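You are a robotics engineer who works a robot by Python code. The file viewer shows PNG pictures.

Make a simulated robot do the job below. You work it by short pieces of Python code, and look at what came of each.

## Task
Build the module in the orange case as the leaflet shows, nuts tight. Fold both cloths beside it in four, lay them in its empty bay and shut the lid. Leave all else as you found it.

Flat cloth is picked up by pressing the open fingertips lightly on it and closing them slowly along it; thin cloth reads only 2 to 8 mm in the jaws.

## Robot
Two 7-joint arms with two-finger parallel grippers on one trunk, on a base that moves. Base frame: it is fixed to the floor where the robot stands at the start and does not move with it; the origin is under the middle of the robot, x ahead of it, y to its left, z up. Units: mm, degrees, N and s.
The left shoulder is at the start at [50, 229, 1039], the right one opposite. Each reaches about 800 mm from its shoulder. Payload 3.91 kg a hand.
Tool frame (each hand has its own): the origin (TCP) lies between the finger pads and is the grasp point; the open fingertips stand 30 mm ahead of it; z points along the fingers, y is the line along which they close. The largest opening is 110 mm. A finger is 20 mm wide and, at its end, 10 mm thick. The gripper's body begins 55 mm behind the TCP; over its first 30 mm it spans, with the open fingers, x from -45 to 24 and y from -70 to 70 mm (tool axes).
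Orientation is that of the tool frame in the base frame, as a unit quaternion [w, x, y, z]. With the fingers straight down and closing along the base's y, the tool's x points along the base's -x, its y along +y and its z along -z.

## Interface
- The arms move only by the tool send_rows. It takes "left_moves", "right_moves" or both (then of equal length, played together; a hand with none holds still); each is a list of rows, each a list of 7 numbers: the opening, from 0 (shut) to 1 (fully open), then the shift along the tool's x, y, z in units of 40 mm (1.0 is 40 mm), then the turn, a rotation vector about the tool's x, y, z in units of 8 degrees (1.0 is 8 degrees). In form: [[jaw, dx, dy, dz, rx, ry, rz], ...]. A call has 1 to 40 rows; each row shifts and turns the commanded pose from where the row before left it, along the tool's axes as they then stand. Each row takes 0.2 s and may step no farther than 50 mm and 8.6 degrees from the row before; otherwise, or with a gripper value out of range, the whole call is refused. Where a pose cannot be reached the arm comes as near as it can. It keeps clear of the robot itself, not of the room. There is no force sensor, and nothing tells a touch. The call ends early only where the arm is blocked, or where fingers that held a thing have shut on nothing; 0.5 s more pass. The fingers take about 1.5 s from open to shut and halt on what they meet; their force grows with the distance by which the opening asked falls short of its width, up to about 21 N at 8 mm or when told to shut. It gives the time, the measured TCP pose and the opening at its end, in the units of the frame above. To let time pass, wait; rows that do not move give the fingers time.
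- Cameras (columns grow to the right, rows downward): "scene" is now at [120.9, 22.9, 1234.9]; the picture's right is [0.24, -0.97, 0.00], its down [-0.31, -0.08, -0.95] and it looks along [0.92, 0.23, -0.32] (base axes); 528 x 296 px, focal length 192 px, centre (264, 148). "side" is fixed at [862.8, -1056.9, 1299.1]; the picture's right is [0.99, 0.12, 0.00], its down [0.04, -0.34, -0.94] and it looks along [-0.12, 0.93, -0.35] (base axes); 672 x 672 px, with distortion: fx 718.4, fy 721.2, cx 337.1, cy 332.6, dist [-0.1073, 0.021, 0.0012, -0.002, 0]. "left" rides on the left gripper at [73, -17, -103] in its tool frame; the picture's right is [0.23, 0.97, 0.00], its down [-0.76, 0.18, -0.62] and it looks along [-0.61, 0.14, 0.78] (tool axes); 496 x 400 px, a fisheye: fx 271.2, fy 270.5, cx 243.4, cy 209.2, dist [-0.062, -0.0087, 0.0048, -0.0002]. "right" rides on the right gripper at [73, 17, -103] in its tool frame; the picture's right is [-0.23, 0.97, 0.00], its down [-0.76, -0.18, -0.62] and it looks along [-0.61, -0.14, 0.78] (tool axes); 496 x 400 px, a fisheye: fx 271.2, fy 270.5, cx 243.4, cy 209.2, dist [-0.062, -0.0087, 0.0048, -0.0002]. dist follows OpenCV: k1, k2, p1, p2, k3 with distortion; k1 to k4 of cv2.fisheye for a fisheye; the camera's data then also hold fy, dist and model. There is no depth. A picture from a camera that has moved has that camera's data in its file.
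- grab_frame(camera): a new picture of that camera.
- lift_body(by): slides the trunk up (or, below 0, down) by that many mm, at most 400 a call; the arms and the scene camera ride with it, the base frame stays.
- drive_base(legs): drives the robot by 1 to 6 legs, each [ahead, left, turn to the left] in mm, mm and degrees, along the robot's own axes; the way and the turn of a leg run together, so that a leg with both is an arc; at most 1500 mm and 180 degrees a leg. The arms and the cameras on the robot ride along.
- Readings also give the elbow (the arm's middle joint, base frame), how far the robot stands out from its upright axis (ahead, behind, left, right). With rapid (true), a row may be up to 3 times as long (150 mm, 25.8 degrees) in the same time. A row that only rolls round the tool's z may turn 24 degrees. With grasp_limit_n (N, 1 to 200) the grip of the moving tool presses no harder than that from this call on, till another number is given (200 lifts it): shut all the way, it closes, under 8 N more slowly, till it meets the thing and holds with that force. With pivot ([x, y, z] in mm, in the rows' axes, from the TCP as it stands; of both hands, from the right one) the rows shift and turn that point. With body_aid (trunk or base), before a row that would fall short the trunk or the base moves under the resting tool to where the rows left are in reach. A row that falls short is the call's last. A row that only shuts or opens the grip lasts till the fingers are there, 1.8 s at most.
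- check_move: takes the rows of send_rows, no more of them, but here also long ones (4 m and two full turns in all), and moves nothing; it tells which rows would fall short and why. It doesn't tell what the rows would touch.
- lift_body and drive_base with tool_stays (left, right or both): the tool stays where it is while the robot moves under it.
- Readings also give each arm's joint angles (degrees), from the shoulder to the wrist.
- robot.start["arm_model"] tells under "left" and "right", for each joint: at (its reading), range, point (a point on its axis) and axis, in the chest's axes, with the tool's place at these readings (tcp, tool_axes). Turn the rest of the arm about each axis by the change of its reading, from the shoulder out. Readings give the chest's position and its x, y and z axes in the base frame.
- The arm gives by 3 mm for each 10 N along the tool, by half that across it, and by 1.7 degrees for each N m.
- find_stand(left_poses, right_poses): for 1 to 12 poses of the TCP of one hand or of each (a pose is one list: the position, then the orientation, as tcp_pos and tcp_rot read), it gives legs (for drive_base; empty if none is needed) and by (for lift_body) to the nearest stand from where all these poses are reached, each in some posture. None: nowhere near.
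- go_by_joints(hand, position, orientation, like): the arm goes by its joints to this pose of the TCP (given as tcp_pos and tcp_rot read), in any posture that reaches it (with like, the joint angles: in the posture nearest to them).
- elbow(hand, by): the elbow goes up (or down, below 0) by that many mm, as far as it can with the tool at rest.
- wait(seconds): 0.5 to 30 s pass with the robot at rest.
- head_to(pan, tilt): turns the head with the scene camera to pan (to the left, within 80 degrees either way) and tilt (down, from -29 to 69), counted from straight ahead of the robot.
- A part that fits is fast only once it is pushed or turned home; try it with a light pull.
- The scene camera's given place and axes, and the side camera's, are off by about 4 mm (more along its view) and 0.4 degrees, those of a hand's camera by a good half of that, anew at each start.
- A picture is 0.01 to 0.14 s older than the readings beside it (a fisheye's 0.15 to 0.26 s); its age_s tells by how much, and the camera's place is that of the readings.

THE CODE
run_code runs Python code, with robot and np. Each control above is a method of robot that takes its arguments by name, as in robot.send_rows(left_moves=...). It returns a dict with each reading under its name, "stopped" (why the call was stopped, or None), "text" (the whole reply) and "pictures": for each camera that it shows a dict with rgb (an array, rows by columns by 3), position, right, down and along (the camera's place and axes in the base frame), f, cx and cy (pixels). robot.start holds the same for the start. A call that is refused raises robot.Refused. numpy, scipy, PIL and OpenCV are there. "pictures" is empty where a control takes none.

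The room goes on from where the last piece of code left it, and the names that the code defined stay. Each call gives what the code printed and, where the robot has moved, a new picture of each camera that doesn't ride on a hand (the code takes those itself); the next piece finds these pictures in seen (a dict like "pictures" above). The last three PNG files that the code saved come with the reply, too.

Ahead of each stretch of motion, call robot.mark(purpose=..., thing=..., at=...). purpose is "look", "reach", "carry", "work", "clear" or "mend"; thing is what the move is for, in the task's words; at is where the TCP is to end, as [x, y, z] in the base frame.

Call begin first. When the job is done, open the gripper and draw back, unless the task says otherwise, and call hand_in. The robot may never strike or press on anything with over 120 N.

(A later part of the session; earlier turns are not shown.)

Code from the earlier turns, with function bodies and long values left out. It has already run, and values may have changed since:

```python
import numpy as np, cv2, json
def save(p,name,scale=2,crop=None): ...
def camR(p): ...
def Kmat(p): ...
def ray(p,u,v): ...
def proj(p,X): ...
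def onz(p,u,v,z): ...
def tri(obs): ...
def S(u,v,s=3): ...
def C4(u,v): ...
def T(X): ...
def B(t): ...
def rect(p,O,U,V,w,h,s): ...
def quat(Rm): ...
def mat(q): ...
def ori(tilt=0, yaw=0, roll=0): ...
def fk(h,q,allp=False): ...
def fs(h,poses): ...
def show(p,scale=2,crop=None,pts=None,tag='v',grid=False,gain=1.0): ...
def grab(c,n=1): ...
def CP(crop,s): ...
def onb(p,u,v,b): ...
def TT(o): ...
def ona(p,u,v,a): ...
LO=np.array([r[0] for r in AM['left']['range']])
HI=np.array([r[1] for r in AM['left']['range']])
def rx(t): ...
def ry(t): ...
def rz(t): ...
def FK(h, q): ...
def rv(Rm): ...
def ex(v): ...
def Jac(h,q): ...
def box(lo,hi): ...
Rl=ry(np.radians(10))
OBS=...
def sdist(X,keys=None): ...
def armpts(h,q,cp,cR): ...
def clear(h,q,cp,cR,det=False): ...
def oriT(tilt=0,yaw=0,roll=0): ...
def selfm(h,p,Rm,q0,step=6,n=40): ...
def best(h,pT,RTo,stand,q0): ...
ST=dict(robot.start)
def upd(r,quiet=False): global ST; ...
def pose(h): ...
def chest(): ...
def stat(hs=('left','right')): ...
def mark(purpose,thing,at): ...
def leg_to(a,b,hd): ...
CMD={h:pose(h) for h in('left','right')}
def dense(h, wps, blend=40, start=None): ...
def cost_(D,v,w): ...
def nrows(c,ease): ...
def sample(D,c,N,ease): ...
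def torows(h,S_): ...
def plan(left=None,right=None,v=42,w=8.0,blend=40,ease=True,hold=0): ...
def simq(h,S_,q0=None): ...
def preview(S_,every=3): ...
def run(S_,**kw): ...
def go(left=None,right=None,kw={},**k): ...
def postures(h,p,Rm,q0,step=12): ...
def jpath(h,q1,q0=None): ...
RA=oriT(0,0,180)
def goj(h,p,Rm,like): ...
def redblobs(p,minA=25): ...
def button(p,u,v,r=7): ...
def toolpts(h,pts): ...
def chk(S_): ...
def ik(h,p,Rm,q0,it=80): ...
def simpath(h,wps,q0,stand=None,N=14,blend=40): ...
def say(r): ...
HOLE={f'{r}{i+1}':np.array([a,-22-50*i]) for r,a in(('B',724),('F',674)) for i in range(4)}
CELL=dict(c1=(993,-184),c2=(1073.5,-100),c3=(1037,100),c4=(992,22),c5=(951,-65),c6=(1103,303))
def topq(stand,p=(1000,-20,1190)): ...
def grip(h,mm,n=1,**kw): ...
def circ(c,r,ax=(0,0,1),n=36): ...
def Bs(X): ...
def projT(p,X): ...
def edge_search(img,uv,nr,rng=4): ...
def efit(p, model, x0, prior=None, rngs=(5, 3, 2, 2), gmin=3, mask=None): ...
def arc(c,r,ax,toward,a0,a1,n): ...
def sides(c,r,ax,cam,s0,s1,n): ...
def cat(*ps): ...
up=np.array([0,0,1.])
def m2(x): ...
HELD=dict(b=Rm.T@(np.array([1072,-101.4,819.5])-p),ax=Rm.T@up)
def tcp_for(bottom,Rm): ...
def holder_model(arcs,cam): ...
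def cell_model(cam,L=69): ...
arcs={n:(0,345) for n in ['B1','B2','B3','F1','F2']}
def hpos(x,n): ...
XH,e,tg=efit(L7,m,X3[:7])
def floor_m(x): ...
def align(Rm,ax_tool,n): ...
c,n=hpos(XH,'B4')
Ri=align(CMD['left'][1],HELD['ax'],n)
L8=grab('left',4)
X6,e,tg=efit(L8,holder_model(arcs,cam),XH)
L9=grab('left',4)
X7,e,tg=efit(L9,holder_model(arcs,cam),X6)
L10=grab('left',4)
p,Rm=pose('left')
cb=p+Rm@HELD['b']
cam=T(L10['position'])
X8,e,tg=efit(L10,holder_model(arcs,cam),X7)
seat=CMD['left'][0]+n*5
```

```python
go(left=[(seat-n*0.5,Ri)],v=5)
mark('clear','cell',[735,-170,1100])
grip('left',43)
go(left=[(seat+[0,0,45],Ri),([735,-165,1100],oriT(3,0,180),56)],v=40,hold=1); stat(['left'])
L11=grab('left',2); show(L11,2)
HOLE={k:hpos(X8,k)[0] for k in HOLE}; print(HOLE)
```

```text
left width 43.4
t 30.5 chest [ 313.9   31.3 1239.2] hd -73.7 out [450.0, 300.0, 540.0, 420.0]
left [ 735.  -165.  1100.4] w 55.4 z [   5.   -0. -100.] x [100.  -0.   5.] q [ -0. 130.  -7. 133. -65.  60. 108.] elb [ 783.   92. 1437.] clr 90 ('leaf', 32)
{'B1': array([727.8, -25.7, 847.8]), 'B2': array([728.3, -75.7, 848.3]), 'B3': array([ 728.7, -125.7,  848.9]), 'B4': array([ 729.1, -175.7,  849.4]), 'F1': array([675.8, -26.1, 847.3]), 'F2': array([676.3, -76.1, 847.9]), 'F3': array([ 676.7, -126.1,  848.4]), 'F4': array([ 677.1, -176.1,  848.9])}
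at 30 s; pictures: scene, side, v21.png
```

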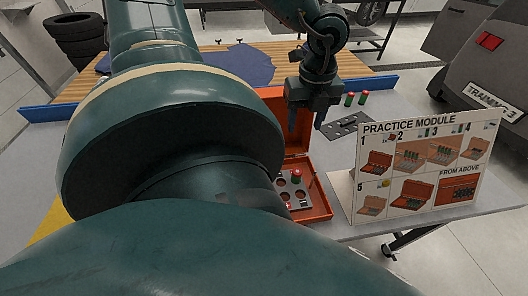

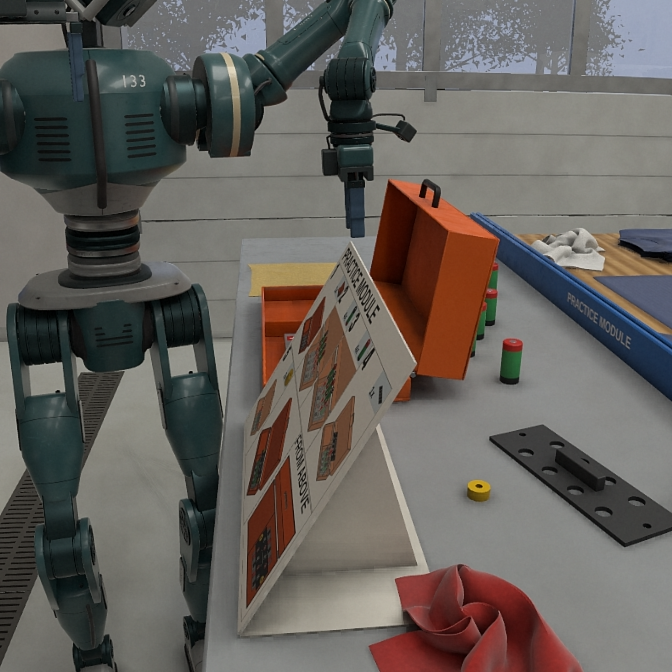

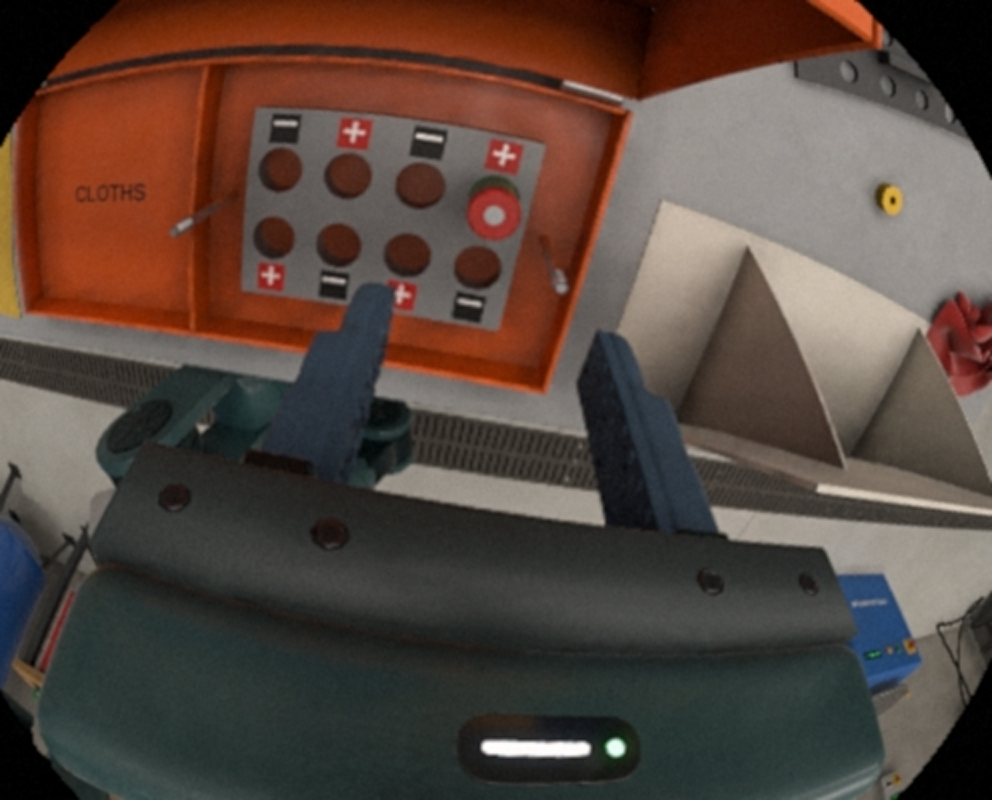

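```python
OBS['table']=box([533,-880,790],[1230,912,822]); OBS['case']=box([588,-247,816],[826,268,862])
OBS['lid']=(np.array([881,10,971.]),Rl,np.array([39,257,113.])); OBS['handle']=(np.array([893,10,1101.]),Rl,np.array([8,58,20.]))
HP=np.array([[x,y,z] for x in(-22,24) for y in(-70,70) for z in(-55,-105)]+[[-48,y,z] for y in(-30,30) for z in(-58,-105)]+[[x,y,z] for x in(65,97) for y in(-35,0) for z in(-97,-130)],float)
def armpts(h,q,cp,cR):
    p,Rm,pts,ax=FK(h,q); Sh,E,W=pts[0],pts[3],pts[4]
    X=[Sh+(E-Sh)*t for t in np.linspace(0,1,6)]+[E+(W-E)*t for t in np.linspace(.1,1,10)]+[W+(p-W)*t for t in(.3,.4)]+[W+ax[5]*22,W-ax[5]*22]
    r=[86,60,50,50,50,50]+[46]*2+[42]*7+[36]+[38,36]+[32,32]
    hp=HP*[1,1 if h=='left' else -1,1]
    X=np.vstack([X,p+hp@Rm.T]); r=np.r_[r,np.zeros(len(HP))]
    return X@cR.T+cp,r
Ry=oriT(0,-90,180); HO=np.array([620,-150,1030.])
q0=np.array(ST['left_joint angles'])
for stand in [(316,130,-74,1239),(316,130,-80,1239),(316,170,-78,1239),(316,110,-76,1265)]:
    print(stand); q=q0
    def step(name,wp):
        global q
        r=simpath('left',wp,q,stand,blend=60); q=r[0]; print('  ',name,say(r))
    for c,t,hh,flip in [('c3',0,'B2',0),('c4',-12,'B3',1),('c5',-30,'B1',1),('c6',10,'F1',0)]:
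        a,b=CELL[c]; Rm=oriT(t,0,180); s=np.tan(np.radians(t))
        step(c,[([745,-130,1190],None),([a-s*130,b,1190],Rm),([a-s*130,b,1030],Rm),([a,b,893],Rm)])
        Rh=oriT(0 if flip else t,0,180); Rq=ex([0,0,-np.pi/2])@Rm if flip else Rm
        step(' out',[([a-s*130,b,1030],Rm),([a-s*130,b-30,1200],Rm),([745,-130,1200],None)])
        if flip: step(' ho',[(HO+[0,0,100],Rq),(HO+[0,0,38],Rq),(HO+[0,0,80],Ry),(HO+[0,0,38],Ry)]); Rq=Ry
        H=HOLE[hh]; step(hh,[([H[0],-110,1010],Rq),([H[0],H[1],975],Rq),([H[0],H[1],899],Rq),([H[0],H[1],975],Rq),([H[0],-110,1020],Rq)])
```

```text
(316, 130, -74, 1239)
   c3 [ 32.  99. -77.  73. -65.  51.  41.] e0.0 (32, 'lid', 13)
    out [ -8. 131.  13. 113. -51.  77. 100.] e0.0 (43, 'lid', 13)
   B2 [-28. 130.   5. 126. -73.  48. 115.] e0.0 (26, 'lid', 36)
   c4 [  9.  90. -41.  70. -68.  68.  47.] e0.0 (19, 'lid', 12)
    out [-11. 122.  18. 108. -47.  83.  98.] e0.0 (33, 'handle', 11)
    ho [-41. 135.  37. 128. -71.  61.  46.] e0.0 (94, 'leaf', 36)
   B3 [-34. 114.  19. 126. -84.  65.  29.] e0.0 (46, 'lid', 20)
   c5 [-64. 104.  21.  59. -37.  74.  42.] e195.8 (30, 'lid', 28)
    out [ -64.  -21. -145.    4. -162. -113.  170.] e1029.2 (37, 'lid', 28)
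    ho [ -64.  -21. -145.    4. -162. -113.  170.] e1021.4 (260, 'lid', 0)
   B1 [ 168.  145. -145.  142.  162.  113.  -51.] e1027.6 (25, 'lid', 26)
   c6 [ 54.  59. 123.  52. 110.  71. -46.] e210.8 (-4, 'lid', 7)
    out [ 89. -21.  59. 108.  83. 113. -15.] e75.0 (11, 'lid', 7)
   F1 [  5. -21.   8. 139. 139. 113.  37.] e97.3 (45, 'handle', 36)
(316, 130, -80, 1239)
   c3 [ 48. 105. -99.  74. -60.  48.  36.] e0.0 (33, 'lid', 13)
    out [  6. 128.   0. 117. -52.  80. 102.] e0.0 (44, 'lid', 13)
   B2 [-13. 121. -10. 130. -79.  53. 118.] e0.0 (26, 'lid', 38)
   c4 [ 29.  98. -75.  72. -55.  59.  40.] e0.0 (25, 'handle', 11)
    out [  8. 117.   2. 112. -50.  87. 100.] e0.0 (36, 'handle', 11)
    ho [-33. 128.  28. 133. -73.  62.  48.] e0.0 (94, 'leaf', 36)
   B3 [ -2.  99.  -9. 130. -90.  76.  30.] e0.0 (46, 'lid', 20)
   c5 [-64. 118. -16.  60.   2.  66.  19.] e33.9 (21, 'lid', 28)
    out [ -2. 145. -22. 105.  -6.  76.  60.] e5.6 (27, 'lid', 28)
    ho [-27. 137.  19. 133. -66.  52.  44.] e0.0 (71, 'leaf', 36)
   B1 [-14. 123. -10. 130. -78.  51.  27.] e0.0 (46, 'lid', 24)
   c6 [  96.  120. -130.   48.  -68.   53.    5.] e0.0 (29, 'lid', 11)
    out [  5. 140.  -2. 122. -54.  72. 103.] e0.0 (44, 'lid', 12)
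   F1 [-27. 145.   1. 139. -85.  40. 144.] e34.9 (86, 'lid', 38)
(316, 170, -78, 1239)
   c3 [ 33.  99. -79.  73. -63.  50.  42.] e0.0 (33, 'lid', 13)
    out [-10. 132.  13. 109. -51.  78. 101.] e0.0 (44, 'lid', 13)
   B2 [-29. 129.   5. 122. -71.  49. 115.] e0.0 (26, 'lid', 36)
   c4 [ 11.  90. -44.  68. -66.  67.  48.] e0.0 (21, 'lid', 12)
    out [-13. 122.  18. 104. -47.  84.  98.] e0.0 (35, 'handle', 11)
    ho [-43. 134.  36. 123. -70.  62.  45.] e0.0 (94, 'leaf', 36)
   B3 [-36. 113.  20. 122. -82.  65.  29.] e0.0 (46, 'lid', 20)
   c5 [  87.   40.  145.   42. -130.  -87. -170.] e359.1 (-16, 'handle', 10)
    out [ 154.    8.  145.   97. -152.  -83. -148.] e80.1 (-3, 'handle', 10)
    ho [ 116.  -21.  145.   68. -152.  -87. -170.] e209.4 (2, 'leaf', 36)
   B1 [  89.  -21.  145.  142. -162.   81. -170.] e232.5 (4, 'leaf', 26)
   c6 [ 168.  106. -145.    4.   63.  -73. -170.] e157.2 (14, 'lid', 9)
    out [ 168.  145.  145.    4. -162. -113.  170.] e651.0 (-52, 'table', 12)
   F1 [ 168.  145.  135.    4. -162. -113.  170.] e534.4 (-54, 'table', 12)
(316, 110, -76, 1265)
   c3 [ 39.  99. -92.  71. -58.  45.  34.] e0.0 (35, 'lid', 13)
    out [  1. 127.   4. 120. -55.  76. 103.] e0.0 (46, 'lid', 13)
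   B2 [-25. 122.  -3. 130. -84.  49. 120.] e0.0 (26, 'lid', 36)
   c4 [ 21.  92. -64.  69. -59.  60.  41.] e0.0 (25, 'handle', 11)
    out [  1. 114.   7. 115. -53.  84. 101.] e0.0 (36, 'handle', 11)
    ho [-40. 131.  31. 134. -78.  57.  51.] e0.0 (94, 'leaf', 36)
   B3 [-26. 107.   6. 130. -91.  64.  31.] e0.0 (46, 'lid', 20)
   c5 [-64. 145. -63.  62.  58.  51.  -7.] e92.6 (33, 'lid', 28)
    out [ -7. 145. -19. 107.  -6.  71.  57.] e36.7 (98, 'lid', 28)
    ho [-37. 136.  26. 134. -75.  52.  49.] e0.0 (71, 'leaf', 36)
   B1 [-25. 117.  -0. 130. -87.  54.  31.] e0.0 (46, 'lid', 24)
   c6 [ 100.  112. -145.   43.  -56.   48.   -1.] e0.0 (34, 'lid', 11)
    out [ -0. 145.  -2. 125. -52.  63. 102.] e0.0 (49, 'lid', 12)
   F1 [-36. 142.   8. 139. -95.  44. 151.] e22.6 (92, 'lid', 38)
at 30 s; pictures: none, as the robot has not moved
```

```python
def drive(a,b,hd,**kw):
    l=leg_to(a,b,hd); r=upd(robot.drive_base(legs=[l],**kw))
    for h in CMD: CMD[h]=pose(h)
    return r
mark('reach','cell',[1037,100,893])
drive(319,135,-81); stat()
def fingerpts(w): return np.array([[x,s*(w/2+t),z] for x in(-10,10) for s in(1,-1) for t,z in((0,30),(10,30),(18,0),(20,-40))],float)
def setcells(skip=None):
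    for k in list(OBS):
        if k.startswith('cell'): del OBS[k]
    for k,(a,b) in CELL.items():
        if k!=skip: OBS['cell'+k]=box([a-16,b-16,820],[a+16,b+16,892])
def clear(h,q,cp,cR,det=False,w=56):
    X,r=armpts(h,q,cp,cR); p,Rm=FK(h,q)[:2]; F=(p+fingerpts(w)@Rm.T)@cR.T+cp
    d=sdist(X); m={k:(v-r).min() for k,v in d.items()}
    df=sdist(F,[k for k in OBS if k not in('table','case')]); mf={k:v.min()+10 for k,v in df.items()}
    k=min(m,key=m.get); kf=min(mf,key=mf.get)
    if mf[kf]<m[k]: return (mf[kf],kf,'finger') if det else mf[kf]
    return (m[k],k,int((d[k]-r).argmin())) if det else m[k]
def pickpose(c,t,yaw,ztop=891.5,depth=26):
    Rm=oriT(t,yaw,180); g=np.array([c[0],c[1],ztop-depth/2])   # middle of the pinched part
    return g-Rm[:,2]*(30-depth/2),Rm
def pickpath(c,t,yaw):
    p,Rm=pickpose(c,t,yaw); back=-Rm[:,2]; back=back/back[2]
    p1=p+[0,0,35]+back*0; p2=p+back*80+[0,0,50]
    p2[0]=max(p2[0],1010); top=np.array([p2[0],p2[1],1190.])
    return top,p2,p1,p,Rm
def searchpick(name,tilts,yaws):
    setcells(name); cp,cR=chest(); out=[]
    for t in tilts:
        for yaw in yaws:
            top,p2,p1,p,Rm=pickpath(CELL[name],t,yaw)
            qs=postures('left',p,Rm,[-10,105,-60,70,-20,45,15],step=15)
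            sc_=[min(clear('left',q,cp,cR),45)+0.5*min(np.minimum(q-LO,HI-q).min(),20) for q in qs]
            if not qs: continue
            q=qs[int(np.argmax(sc_))]
            qt,e,w=simpath('left',[(p1,Rm),(p2,Rm),(top,Rm)],q,blend=20)
            out.append((round(max(sc_)),t,yaw,q.round(),qt.round(),e,w))
    out.sort(key=lambda x:-min(x[0],x[6][0]+10)+x[5])
    for o in out[:5]: print(name,*o)
    return out
PK={}
PK['c3']=searchpick('c3',[0],[0])
PK['c6']=searchpick('c6',[0,10,20],[0,30,60])
PK['c5']=searchpick('c5',[-25,-32],[-20,0,20,35])
PK['c4']=searchpick('c4',[-10,-15,-20],[0])
```

```text
t 32.2 chest [ 318.3  134.8 1239.2] hd -81.1 out [450.0, 300.0, 540.0, 420.0]
left [ 711.5 -112.4 1100.3] w 55.4 z [   5.   -1. -100.] x [ 99. -13.   5.] q [ -0. 130.  -7. 133. -66.  60. 108.] elb [ 792.  136. 1437.] clr 121 ('handle', 36)
right [ 288.7 -279.  1296.4] w 110.0 z [  -0.    1. -100.] x [-15.  99.   1.] q [ 134.   26. -103.   91.  -50.   98. -117.] elb [  13. -173. 1437.] clr 442 ('leaf', 20)
c3 45 0 0 [-11. 109. -66.  75. -20.  36.  15.] [  0. 142. -72.  76. -12.  68.  10.] 0.0 (41, 'cellc4', 'finger')
c6 55 10 0 [  18.   98. -127.   51.   32.   42.  -36.] [   4.  133. -111.   59.   17.   66.  -28.] 0.0 (60, 'lid', 12)
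c6 55 10 30 [  25.  100. -126.   51.   12.   38.    8.] [   9.  135. -102.   60.   -2.   64.   14.] 0.0 (62, 'lid', 12)
c6 55 10 60 [  23.   97. -123.   47.    4.   43.   45.] [ 10. 132. -97.  54. -12.  70.  50.] 0.0 (67, 'lid', 11)
c6 55 20 60 [   9.  101. -105.   57.  -19.   32.   64.] [  6. 138. -91.  69. -24.  58.  61.] 0.0 (58, 'lid', 12)
c6 50 0 0 [-43.  87. -77.  29.  34.  62. -27.] [ -18.  110. -145.   32.   66.   97.  -34.] 0.0 (56, 'lid', 10)
c5 17 -32 20 [  78.   86. -121.   57.  -34.   72.   50.] [  1. 104.  -6.  45. -48. 113.  64.] 0.0 (16, 'handle', 9)
c5 20 -32 35 [-26.  94. -24.  65. -22.  61.  57.] [ -8. 126. -51.  55.   2.  95.  54.] 0.0 (7, 'lid', 20)
c5 19 -25 20 [  84.   90. -121.   66.  -47.   67.   59.] [ 12. 100.  -4.  52. -63. 113.  70.] 0.0 (6, 'lid', 28)
c5 12 -25 35 [-38. 106. -25.  71.  -9.  51.  53.] [-11. 131. -52.  59.   2.  89.  53.] 0.0 (-1, 'lid', 20)
c5 18 -25 0 [  84.   84. -122.   60.  -49.   74.   42.] [ 149.   78. -145.   44.  -67.  113.   49.] 29.0 (16, 'lid', 28)
c4 42 -15 0 [-45. 112. -36.  68.  -6.  53.  14.] [-18. 138. -63.  63.   1.  87.  11.] 0.0 (39, 'cellc3', 'finger')
c4 43 -10 0 [-43. 116. -40.  74.  -2.  44.  13.] [-17. 144. -65.  71.   3.  79.  10.] 0.0 (31, 'lid', 28)
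c4 41 -20 0 [ 29.  94. -74.  61. -47.  70.  33.] [ 24. 108. -28.  53. -62. 113.  41.] 0.0 (38, 'cellc3', 'finger')
at 32 s; pictures: scene, side
```

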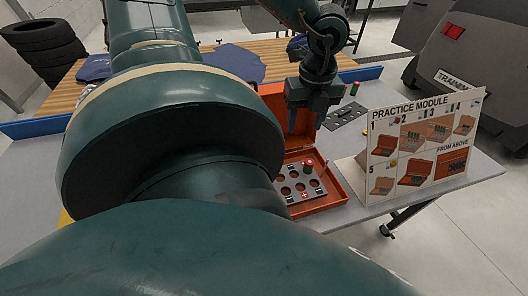

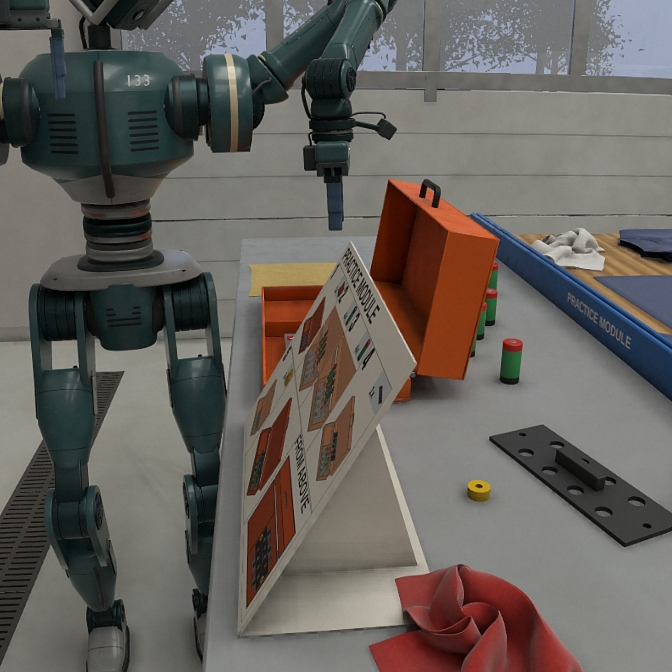

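```python
def safe_go(h,wps,minclr=15,after=None,**k):
    kk={a:b for a,b in k.items() if a!='kw'}
    r=simpath(h,wps,ST[h+'_joint angles'],blend=k.get('blend',40)); print('sim',say(r))
    ok=r[1]<2 and r[2][0]>=minclr
    if after:
        r2=simpath(h,after,r[0],blend=20); print('after',say(r2)); ok=ok and r2[1]<2 and r2[2][0]>=minclr
    if not ok: print('NOT MOVED'); return False
    S_=plan(**{h:wps},**kk); t=chk(S_)
    if not t.startswith('every'): print(t,'NOT MOVED'); return False
    run(S_,**k.get('kw',{})); stat([h]); return True
def findcell(p,ab,ztop=891.5):
    # top centre of a standing cell near ab, from the red cap's far rim and the body's sides
    uv=projT(p,[ab[0],ab[1],ztop])[0]; bl=redblobs(p,60); u,v,A=min(bl,key=lambda b:np.hypot(b[0]-uv[0],b[1]-uv[1]))
    c=T(onz(p,u,v,ztop-3)); cam=T(p['position'])
    def m(x):
        c=np.array([x[0],x[1],x[2]-68.3]); t=np.array(x[:3])
        return cat(arc(c,16,up,cam,-65,65,12),sides(c,16,up,cam,10,50,5),arc(t,16,up,cam,95,265,16))
    x,e,tg=efit(p,m,[c[0],c[1],ztop],prior=lambda x:[(x[2]-ztop)*1.5]); return x,e,m
setcells('c3'); a,b=CELL['c3']
ok=safe_go('left',[([745,-90,1190],None),([a,b-20,1190],RA),([a,b,1000],RA,56)],after=[([a,b,895],RA)],blend=70,hold=1)
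if ok:
    Lp=grab('left',3); x,e,m=findcell(Lp,CELL['c3']); print(x,e); show(Lp,2,pts=projT(Lp,m(x)[0]))
```

```text
sim [ 47. 118. -85.  82. -64.  61.  39.] e0.0 (48, 'handle', 'finger')
after [  49.  106. -100.   75.  -59.   47.   36.] e0.0 (35, 'lid', 13)
t 35.7 chest [ 318.3  135.2 1238.8] hd -81.1 out [450.0, 300.0, 800.0, 420.0]
left [1036.7  101.3  999.9] w 55.4 z [   0.    0. -100.] x [100.   0.   0.] q [ 46. 118. -85.  82. -63.  61.  39.] elb [ 818.  254. 1328.] clr 52 ('lid', 28)
[1039.4  100.   889.7] 0.25
at 36 s; pictures: scene, side, v22.png
```

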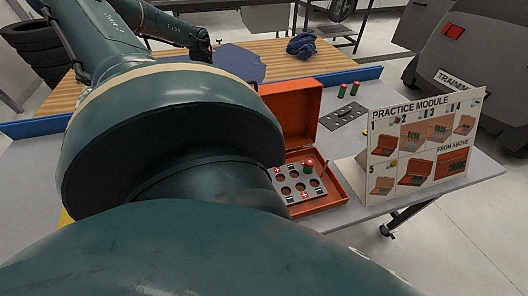

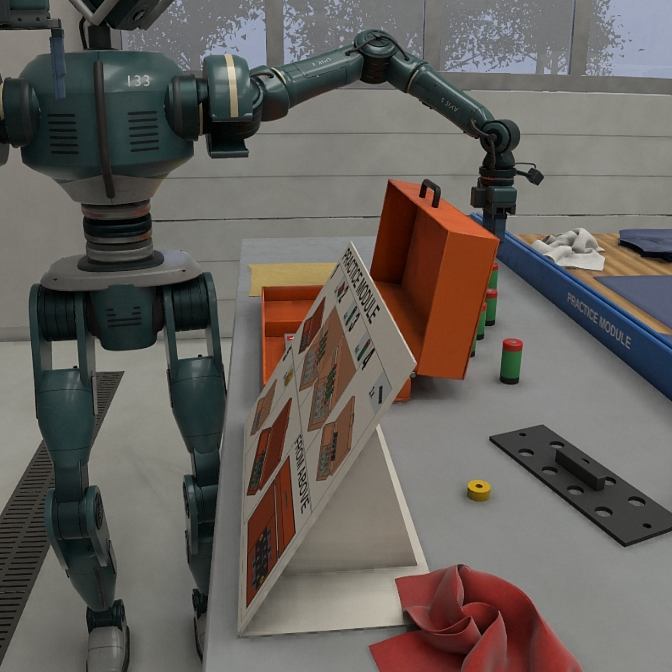

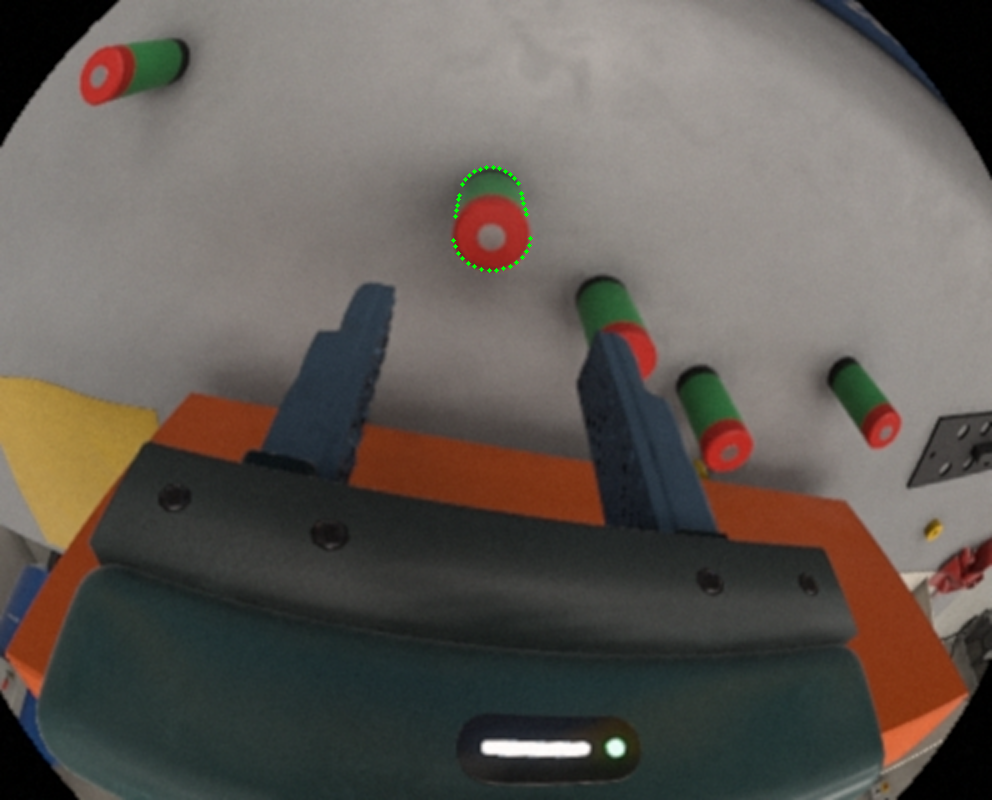

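```python
for k in ['c6','c5','c1']:
    try: xx,e,_=findcell(Lp,CELL[k],890); print(k,xx,e)
    except Exception as ex_: print(k,ex_)
def held_fit(h='left',guess=None,free_tilt=False,showit=True):
    p_=grab(h,5); cam=T(p_['position']); p,Rm=pose(h)
    cb=p+Rm@HELD['b']; ax=Rm@HELD['ax']; x0=np.r_[cb,ax[0]/ax[2]*100,ax[1]/ax[2]*100]
    m=cell_model(cam,68.3)
    x,e,tg=efit(p_,m,x0,prior=lambda x:np.r_[(x[2]-x0[2])*.15,(x[3:]-x0[3:])*(.1 if free_tilt else .6)])
    ax=np.array([x[3]/100,x[4]/100,1]); ax/=np.linalg.norm(ax)
    HELD['b']=Rm.T@(x[:3]-p); HELD['ax']=Rm.T@ax; print('held',x,e,'tool',HELD['b'],HELD['ax']*100)
    if showit: show(p_,5,(170,90,320,250),pts=projT(p_,m(x)[0]))
def pick(c,t,yaw,ztop):
    p,Rm=pickpose(c,t,yaw,ztop); p=p-Rm[:,1]*1.1
    go(left=[(p+[0,0,35],Rm,54),(p,Rm,54)],v=34,blend=15); grip('left',0,2)
    HELD['b']=Rm.T@(np.array([c[0],c[1],ztop-68.3])-p); HELD['ax']=Rm.T@up
    held_fit(); stat(['left'])
pick(x[:2],0,0,890.3)
```

```text
c6 [1102.8  304.1  885.6] 0.24
c5 [951.8 -64.  887.8] 0.23
c1 [ 994.7 -184.5  888.8] 0.24
left width 30.8
held [1037.9  100.8  821.1   -0.2    0.7] 0.11 tool [-1.5  1.3 73.6] [  -0.2   -0.7 -100. ]
t 38.0 chest [ 318.4  135.3 1238.8] hd -81.1 out [450.0, 300.0, 810.0, 420.0]
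left [1039.4  102.1  894.7] w 30.8 z [   0.    0. -100.] x [100.   0.   0.] q [  49.  106. -100.   74.  -59.   47.   35.] elb [ 844.  220. 1280.] clr 36 ('lid', 13)
at 38 s; pictures: scene, side, v23.png
```

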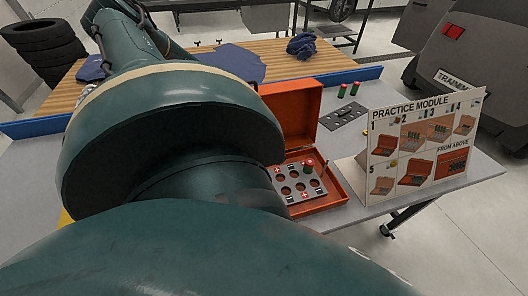

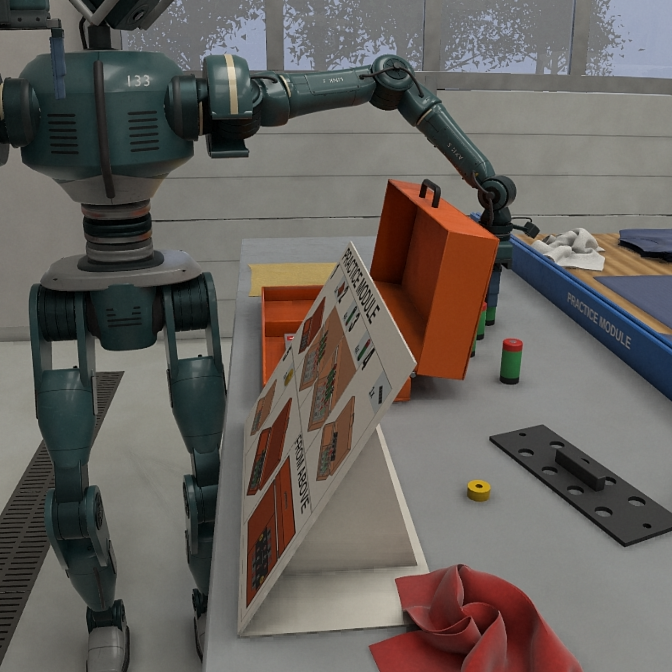

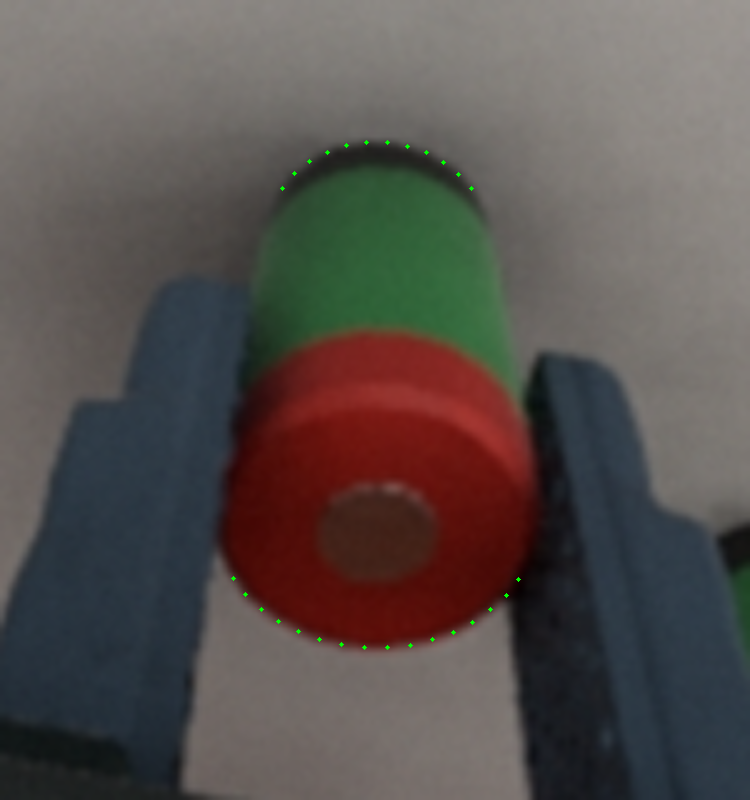

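```python
FILLED=['B4']
def visible(X,cam,h='left',heldcell=True,xh=None):
    p,Rm=pose(h); w=ST[h+'_width']/2; t=np.linspace(0.02,.93,70)
    Q=X[:,None,:]+(cam-X)[:,None,:]*t[None,:,None]; L_=(Q-p)@Rm; bad=np.zeros(Q.shape[:2],bool)
    bad|=(abs(L_[...,0])<13)&(abs(L_[...,1])>w-2)&(abs(L_[...,1])<w+np.where(L_[...,2]>6,13,23))&(L_[...,2]<33)&(L_[...,2]>-60)
    bad|=(L_[...,0]<27)&(L_[...,0]>-50)&(abs(L_[...,1])<75)&(L_[...,2]<-46)&(L_[...,2]>-130)
    if heldcell:
        d=L_-HELD['b']; s=d@HELD['ax']; r=np.linalg.norm(d-s[...,None]*HELD['ax'],axis=2); bad|=(r<18)&(s>-2)&(s<72)
    for k in FILLED:
        c=hpos(xh,k)[0]; bad|=(np.linalg.norm(Q[...,:2]-c[:2],axis=2)<18.5)&(Q[...,2]<c[2]+52)
    return ~bad.any(1)
def holder_fit(h='left',heldcell=True,showit=True,p_=None):
    global XH
    p_=p_ or grab(h,5); cam=T(p_['position'])
    full=holder_model({k:(0,350) for k in HOLE if k not in FILLED},cam)
    x=XH.copy(); x[6]=16.73
    for rngs in[(6,4),(2.5,2,1.5)]:
        X=full(x)[0]; uv=projT(p_,X); vis=visible(X,cam,h,heldcell,x)&(np.hypot(uv[:,0]-245,uv[:,1]-205)<262)&(uv[:,0]>6)&(uv[:,0]<490)&(uv[:,1]>6)
        m=lambda x:tuple(a[vis] for a in full(x))
        x,e,tg=efit(p_,m,x,prior=lambda x:np.r_[(x[6]-16.73)*30,x[3:5]*.4,(x[5]-.5)*.5],rngs=rngs)
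    XH=x; print('holder',np.round(x,2).tolist(),e,int(vis.sum()))
    if showit:
        uv=projT(p_,m(x)[0]); show(p_,2.5,(30,20,470,300),pts=uv)
    return p_
XH=X8.copy()
H=HOLE['B2']; hv=tcp_for(H+[0,0,16],RA)
mark('carry','cell into its socket',hv-[0,0,37])
ok=safe_go('left',[([1039,102,1225],RA),([740,-50,1225],RA),([hv[0],hv[1],1100],RA),(hv,RA)],after=[(hv-[0,0,38],RA)],blend=70,hold=2)
if ok: Lp=holder_fit()
```

```text
sim [-28. 123. -16. 132. -98.  36. 131.] e0.0 (26, 'lid', 38)
after [ -40.  118.   -9.  128. -107.   36.  136.] e0.0 (19, 'lid', 36)
t 43.3 chest [ 318.4  135.6 1239.1] hd -81.1 out [450.0, 300.0, 600.0, 420.0]
left [729.6 -73.6 937.7] w 30.8 z [   0.    0. -100.] x [100.  -0.   0.] q [   0.   99.  -31.  132. -105.   61.  124.] elb [ 859.  152. 1278.] clr 26 ('lid', 36)
holder [703.4, -100.16, 849.3, -0.28, -0.32, 0.66, 16.73] 0.09 71
at 43 s; pictures: scene, side, v24.png
```

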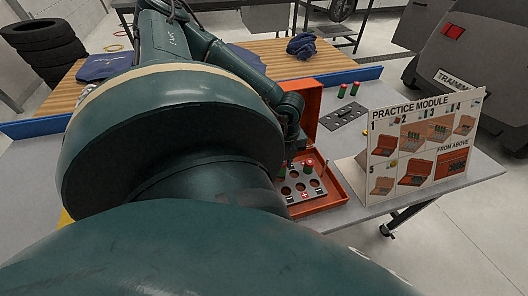

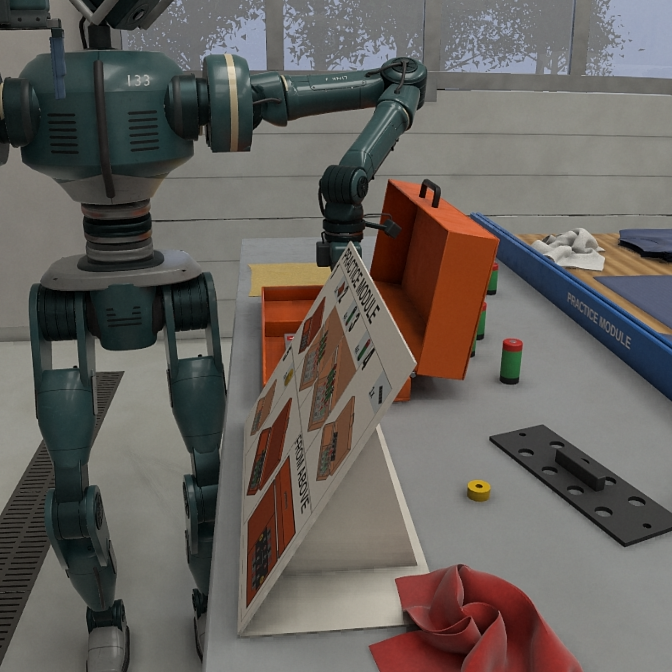

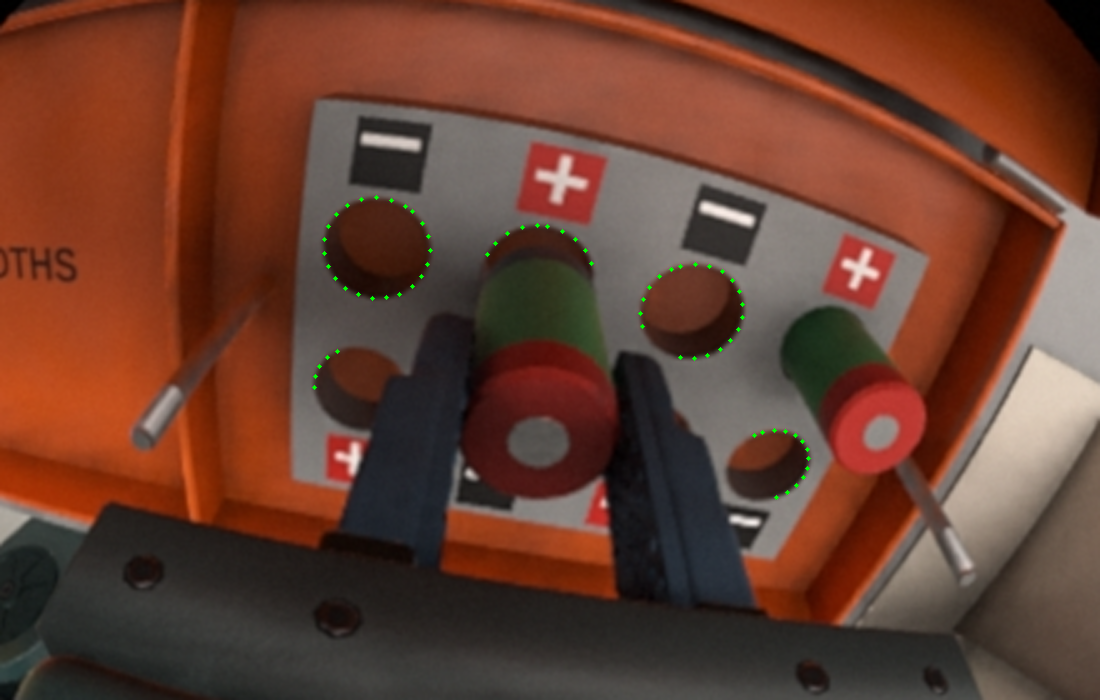

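```python
def insert(k,h='left'):
    c,n=hpos(XH,k); p,Rm=pose(h); err=p-CMD[h][0]
    Ri=align(CMD[h][1],HELD['ax'],n); print('bottom now',p+Rm@HELD['b'],'hole',c,'err',err)
    go(**{h:[(tcp_for(c+n*4,Ri),Ri),(tcp_for(c-n*6,Ri),Ri)]},v=8,blend=0)
    lag=pose(h)[0]-CMD[h][0]; print('entry lag',lag)
    if lag[2]>2.2: print('NOT IN'); return False
    go(**{h:[(tcp_for(c-n*24,Ri),Ri)]},v=8)
    lag=pose(h)[0]-CMD[h][0]; print('seat lag',lag,'depth',24-lag[2])
    if not(0.9<lag[2]<5.5): print('CHECK'); return False
    FILLED.append(k); return True
def release(to,w=43,h='left'):
    mark('clear','cell',to); p=pose(h)[0]
    run({h:[(np.r_[CMD[h][0][:2],p[2]-.5],CMD[h][1],w)]*3}); print('width',ST[h+'_width'])
ok=insert('B2')
if ok: release([729,-74,960])
stat(['left']); Lp=grab('left',2); show(Lp,2.5,(30,20,470,300))
```

```text
bottom now [728.4 -74.8 864.1] hole [729.1 -74.9 849.3] err [-0.1  0.8 -0.3]
entry lag [-0.3  0.4 -0.4]
left off by [0.1 0.  2.4] 0.3 deg
seat lag [0.1 0.  2.4] depth 21.643655378384892
width 42.7
t 46.2 chest [ 318.2  135.6 1239. ] hd -81.1 out [450.0, 300.0, 600.0, 420.0]
left [730.7 -73.9 900.5] w 42.7 z [   0.    0. -100.] x [100.   0.   0.] q [  -2.   92.  -32.  128. -112.   62.  125.] elb [ 862.  152. 1239.] clr 19 ('lid', 38)
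at 46 s; pictures: scene, side, v25.png
```

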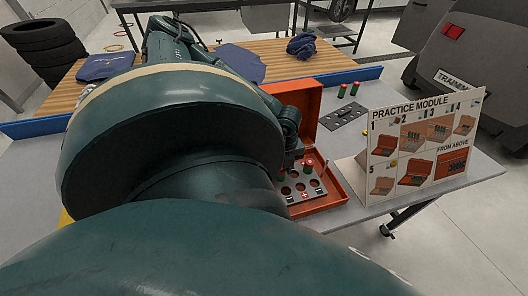

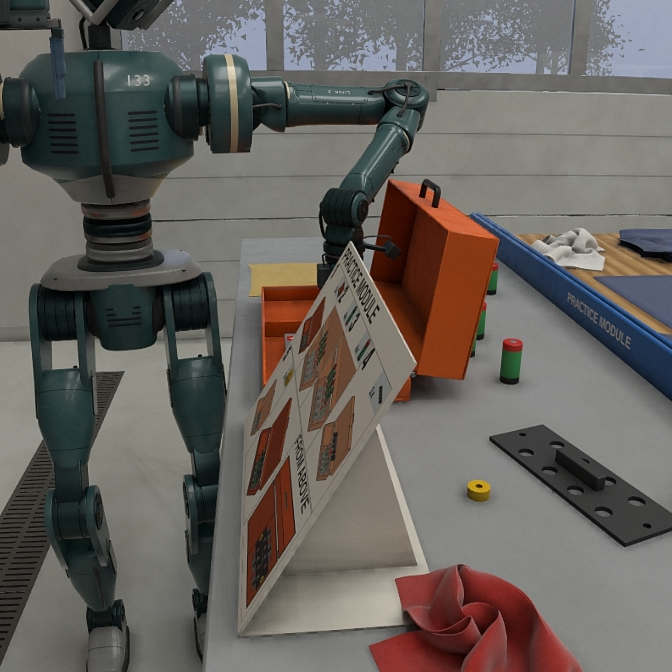

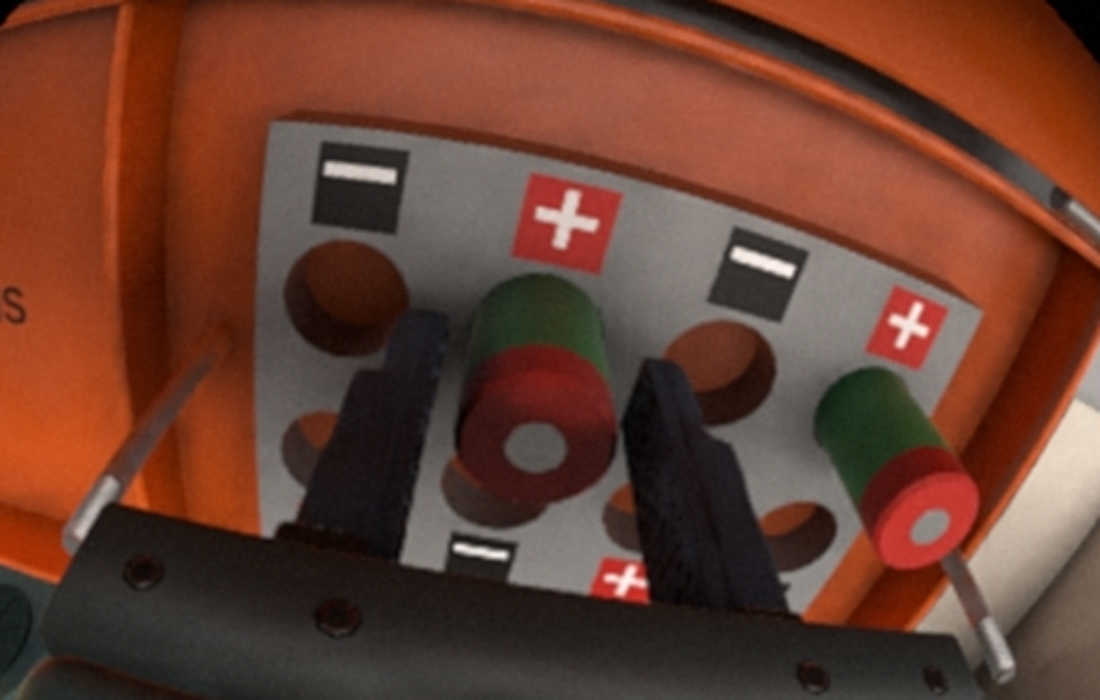

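```python
del CELL['c2'],CELL['c3']; CELL.update(c6=(1102,302),c5=(952,-64.5),c1=(994.5,-184.5)); setcells()
def Rside(yaw,roll):  # right hand: fingers horizontal along heading yaw; roll 0 = camera up
    z=np.array([np.cos(np.radians(yaw)),np.sin(np.radians(yaw)),0]); x=np.array([0,0,1.]); y=np.cross(z,x)
    return np.array([x,y,z]).T@rz(np.radians(roll))
cp,cR=chest()
for yaw in [0,-20]:
  for roll in [0,180]:
    Rr=Rside(yaw,roll); pr=HO-Rr[:,2]*15
    r=simpath('right',[(pr-Rr[:,2]*120+[0,-20,60],Rr),(pr,Rr)],ST['right_joint angles']); print(yaw,roll,say(r),(FK('right',r[0])[2][3]).round())
    for s in [1,-1]:
        print('    roll',s,say(simpath('right',[(pr,Rr@rz(s*np.pi/2)),(pr,Rr@rz(s*np.pi*.999))],r[0])))
for n,(p1,uv1),(p2,uv2) in [('SL',(Lp,CP((30,20),2.5)(75,541)),(L11,CP((0,0),2)(175,233))),('SR',(Lp,CP((30,20),2.5)(1004,670)),(L11,CP((0,0),2)(561,289)))]: print(n,TT([(p1,*uv1),(p2,*uv2)]))
```

```text
0 0 [ 50.   7. -91.  99. -38. -10. -91.] e0.0 (116, 'leaf', 'finger') [ 289. -249. -197.]
    roll 1 [ 34.   5. -74.  99.  47. -12. -12.] e0.0 (101, 'case', 24)
    roll -1 [ 106.  -21. -145.   91.  -66.  -55. -170.] e52.2 (97, 'leaf', 26)
0 180 [  41.    7.  -81.   99. -162.    8. -157.] e0.0 (107, 'case', 36) [ 255. -245. -233.]
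    roll 1 [   7.  -11.  -46.   99. -120.   40.  -56.] e0.0 (102, 'case', 26)
    roll -1 [  62.    6. -103.   99.  121.   20.  121.] e114.4 (102, 'case', 20)
-20 0 [  79.   -9. -123.  103.  -35.  -63.  -59.] e0.0 (118, 'leaf', 'finger') [ 346. -163.  -67.]
    roll 1 [ 24.   1. -75. 103. -27. -27.  48.] e0.0 (94, 'case', 36)
    roll -1 [ 112.  -21. -145.   99.  -49.  -56. -170.] e100.9 (93, 'leaf', 'finger')
-20 180 [  24.    2.  -67.  102. -162.   20. -170.] e89.6 (108, 'leaf', 'finger') [ 184. -220. -280.]
    roll 1 [ -13.  -21.  -45.  103. -148.   30.  -54.] e0.0 (99, 'case', 26)
    roll -1 [  -2.  -12.  -53.  103. -162.   24.  -26.] e86.1 (101, 'case', 20)
SL (array([699.7,  19. , 921.7]), [0.7, 0.7])
SR (array([ 702.8, -218.5,  923.4]), [0.2, 0.2])
at 46 s; pictures: none, as the robot has not moved
```

```python
HY=22; Rr=Rside(HY,0); PR=HO-Rr[:,2]*15
for q in postures('right',PR,Rr,[50,7,-60,80,-40,40,-60],step=15):
    r=simpath('right',[(PR,Rr@rz(np.pi/2)),(PR,Rr@rz(np.pi*.999))],q); print(q.round(),FK('right',q)[2][3].round(),say(r))
r=simpath('right',[(PR-Rr[:,2]*100+[0,-20,80],Rr),(PR,Rr)],ST['right_joint angles']); print(say(r))
setcells('c6'); top,p2,p1,p,Rm=pickpath(CELL['c6'],10,0)
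wp=[([730,-74,1000],RA),([735,-60,1190],RA),([1000,200,1190],Rm),([p[0],p[1],1000],Rm,56)]
r=simpath('left',wp,ST['left_joint angles'],blend=70); print(say(r)); print(say(simpath('left',[(p,Rm)],r[0])))
```

```text
[  99.  -17. -144.   84.   91.   56. -167.] [ 342. -127.   28.] [  98.  -17. -143.   84.   90.   55.   12.] e0.0 (88, 'leaf', 24)
[  94.  -11. -137.   84.   83.   48. -167.] [ 351. -154.    6.] [  97.  -15. -141.   84.   88.   53.   12.] e0.0 (88, 'leaf', 24)
[  89.   -7. -130.   84.   74.   42. -165.] [ 356. -177.  -18.] [  95.  -13. -139.   84.   85.   50.   13.] e0.0 (88, 'leaf', 24)
[  84.   -3. -124.   84.   64.   36. -161.] [ 356. -195.  -42.] [  94.  -12. -137.   84.   83.   48.   13.] e0.0 (88, 'leaf', 24)
[  80.   -0. -118.   84.   54.   31. -156.] [ 353. -209.  -65.] [  93.  -10. -135.   84.   80.   47.   13.] e0.0 (88, 'leaf', 24)
[  75.    1. -112.   84.   43.   27. -149.] [ 348. -219.  -86.] [  91.   -9. -133.   84.   78.   45.   14.] e0.0 (88, 'leaf', 24)
[  72.    3. -108.   84.   32.   25. -142.] [ 343. -225. -104.] [  90.   -8. -131.   84.   75.   43.   15.] e0.0 (88, 'leaf', 24)
[  68.    4. -103.   84.   21.   23. -134.] [ 337. -230. -120.] [  88.   -6. -129.   84.   72.   40.   16.] e0.0 (88, 'leaf', 24)
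[  65.    4.  -99.   84.    9.   22. -126.] [ 330. -233. -134.] [  86.   -4. -126.   84.   68.   38.   17.] e0.0 (88, 'leaf', 24)
[  62.    5.  -96.   84.   -2.   22. -117.] [ 323. -235. -148.] [  83.   -3. -123.   84.   63.   35.   19.] e0.0 (88, 'leaf', 24)
[  59.    5.  -92.   84.  -13.   23. -109.] [ 315. -236. -162.] [  80.   -1. -119.   84.   56.   32.   23.] e0.0 (88, 'leaf', 24)
[  55.    5.  -88.   84.  -25.   24. -100.] [ 306. -236. -176.] [  77.    1. -115.   84.   48.   29.   27.] e0.0 (88, 'leaf', 24)
[ 52.   5. -83.  84. -36.  26. -93.] [ 295. -235. -191.] [  74.    2. -110.   84.   38.   26.   34.] e0.0 (88, 'leaf', 24)
[ 48.   4. -78.  84. -47.  28. -86.] [ 282. -231. -207.] [  70.    3. -105.   84.   26.   24.   42.] e0.0 (88, 'leaf', 24)
[ 43.   3. -72.  84. -57.  32. -79.] [ 266. -225. -223.] [  65.    4. -100.   84.   10.   22.   54.] e0.0 (88, 'leaf', 20)
[ 38.   1. -66.  84. -67.  38. -75.] [ 246. -215. -241.] [ 59.   5. -93.  84. -11.  22.  69.] e0.0 (88, 'leaf', 24)
[ 32.  -2. -59.  84. -77.  44. -72.] [ 223. -201. -256.] [ 50.   4. -81.  84. -41.  27.  90.] e0.0 (88, 'leaf', 24)
[ 27.  -6. -51.  84. -85.  51. -70.] [ 198. -181. -269.] [ 33.  -2. -60.  84. -75.  43. 108.] e0.0 (88, 'leaf', 24)
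[ 21. -11. -44.  84. -93.  58. -70.] [ 173. -157. -276.] [ 18. -14. -39.  84. -98.  63. 109.] e0.0 (88, 'leaf', 24)
[  16.  -16.  -37.   84. -101.   65.  -71.] [ 148. -130. -278.] [  13.  -21.  -32.   84. -107.   71.  107.] e0.0 (88, 'leaf', 24)
[  13.  -21.  -32.   84. -107.   71.  -73.] [ 131. -108. -274.] [  13.  -21.  -32.   84. -107.   71.  107.] e0.0 (88, 'leaf', 24)
[  59.    5.  -93.   84.  -11.   22. -111.] e0.0 (90, 'leaf', 20)
[  85.  129. -103.   61.  -81.   68.   12.] e0.0 (22, 'lid', 38)
[ 102.  125. -123.   52.  -82.   57.    8.] e0.0 (26, 'lid', 11)
at 46 s; pictures: none, as the robot has not moved
```

```python
def bestposture(p,Rm,descent,seed,step=15):
    out=[]
    for q in postures('left',p,Rm,seed,step=step):
        qe,e,w=simpath('left',descent,q,blend=20)
        out.append((min(w[0],55)-5*e+.4*min(np.minimum(qe-LO,HI-qe).min(),np.minimum(q-LO,HI-q).min(),15)-.03*np.abs(q-ST['left_joint angles']).sum(),q,qe,e,w))
    o=max(out,key=lambda x:x[0]); print('posture',o[1].round(),'->',o[2].round(),o[3],o[4]); return o[1]
def transit(top,Rm,descent,seed):
    q=bestposture(top,Rm,descent,seed); jp=jpath('left',q); print(jp)
    if min(c for _,c in jp)<35: print('NOT MOVED'); return False
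    goj('left',top,Rm,q); stat(['left']); return True
ok=safe_go('left',[([730,-74,980],RA),([745,-40,1200],RA,56)],blend=30)
mark('reach','cell',p)
top=np.array([p[0],p[1],1120.])
ok=ok and transit(top,Rm,[(p,Rm)],[4,133,-111,59,17,66,-28])
if ok:
    ok=safe_go('left',[([p[0],p[1],990],Rm,56)],after=[(p,Rm)],hold=1)
    Lp=grab('left',3); x,e,m=findcell(Lp,CELL['c6'],890); print(x,e); show(Lp,2,pts=projT(Lp,m(x)[0]))
```

```text
sim [ 34. 134. -23. 130. -51.  82.  96.] e0.0 (22, 'lid', 38)
t 48.5 chest [ 318.3  135.6 1238.6] hd -81.1 out [450.0, 300.0, 530.0, 420.0]
left [ 745.   -39.5 1200.4] w 55.6 z [  -0.   -0. -100.] x [100.   0.  -0.] q [ 35. 134. -23. 130. -51.  82.  97.] elb [ 763.  259. 1420.] clr 144 ('lid', 'finger')
posture [  12.  128. -108.   60.    6.   57.  -22.] -> [  33.  101. -134.   52.   21.   39.  -31.] 0.0 (46, 'lid', 12)
[(array([ 745.,  -39., 1200.]), 144), (array([ 785.,  -42., 1172.]), 100), (array([ 843.,  -28., 1137.]), 37), (array([ 913.,   14., 1101.]), -8), (array([ 985.,   89., 1075.]), 38), (array([1049.,  192., 1077.]), 84), (array([1099.,  302., 1120.]), 139)]
NOT MOVED
at 48 s; pictures: scene, side
```

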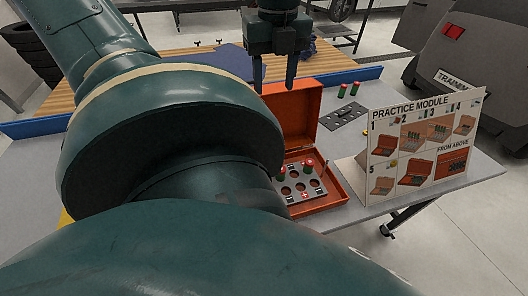

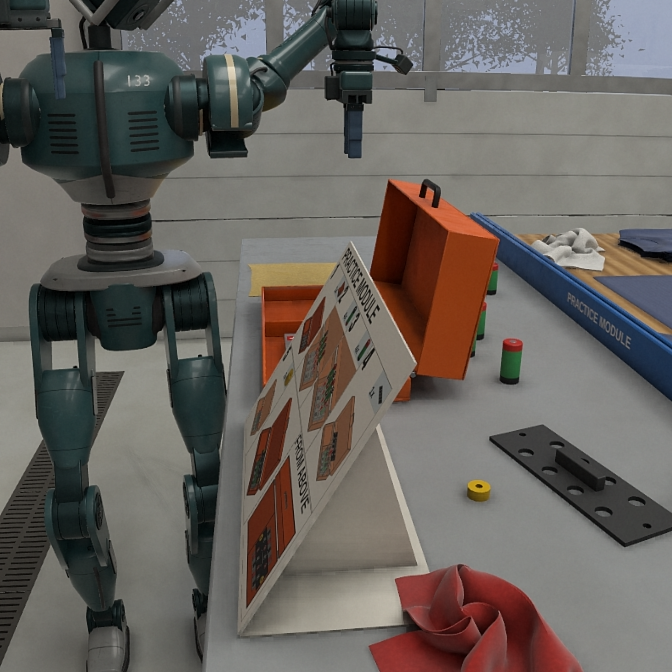

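```python
def jpath(h,q1,q0=None,n=13):
    cp,cR=chest(); q0=np.array(ST[h+'_joint angles'] if q0 is None else q0)
    return [(int((FK(h,q0+(q1-q0)*t)[0]@cR.T+cp)[2]),round(clear(h,q0+(q1-q0)*t,cp,cR))) for t in np.linspace(0,1,n)]
top=np.array([1075,270,1215.])
ok=transit(top,Rm,[([p[0],p[1],1050],Rm),(p,Rm)],[4,133,-111,59,17,66,-28])
if ok:
    ok=safe_go('left',[([p[0],p[1],1050],Rm),([p[0],p[1],990],Rm,56)],after=[(p,Rm)],hold=1)
    Lp=grab('left',3); x,e,m=findcell(Lp,CELL['c6'],890); print(x,e); show(Lp,2,pts=projT(Lp,m(x)[0]))
```

```text
posture [ 12. 140. -97.  65.  -5.  65. -14.] -> [  46.  103. -138.   52.    8.   38.  -25.] 0.0 (46, 'lid', 12)
[(1200, 144), (1191, 125), (1181, 102), (1171, 77), (1161, 52), (1151, 18), (1144, 7), (1140, 33), (1141, 48), (1148, 74), (1162, 107), (1184, 142), (1215, 180)]
NOT MOVED
at 48 s; pictures: none, as the robot has not moved
```

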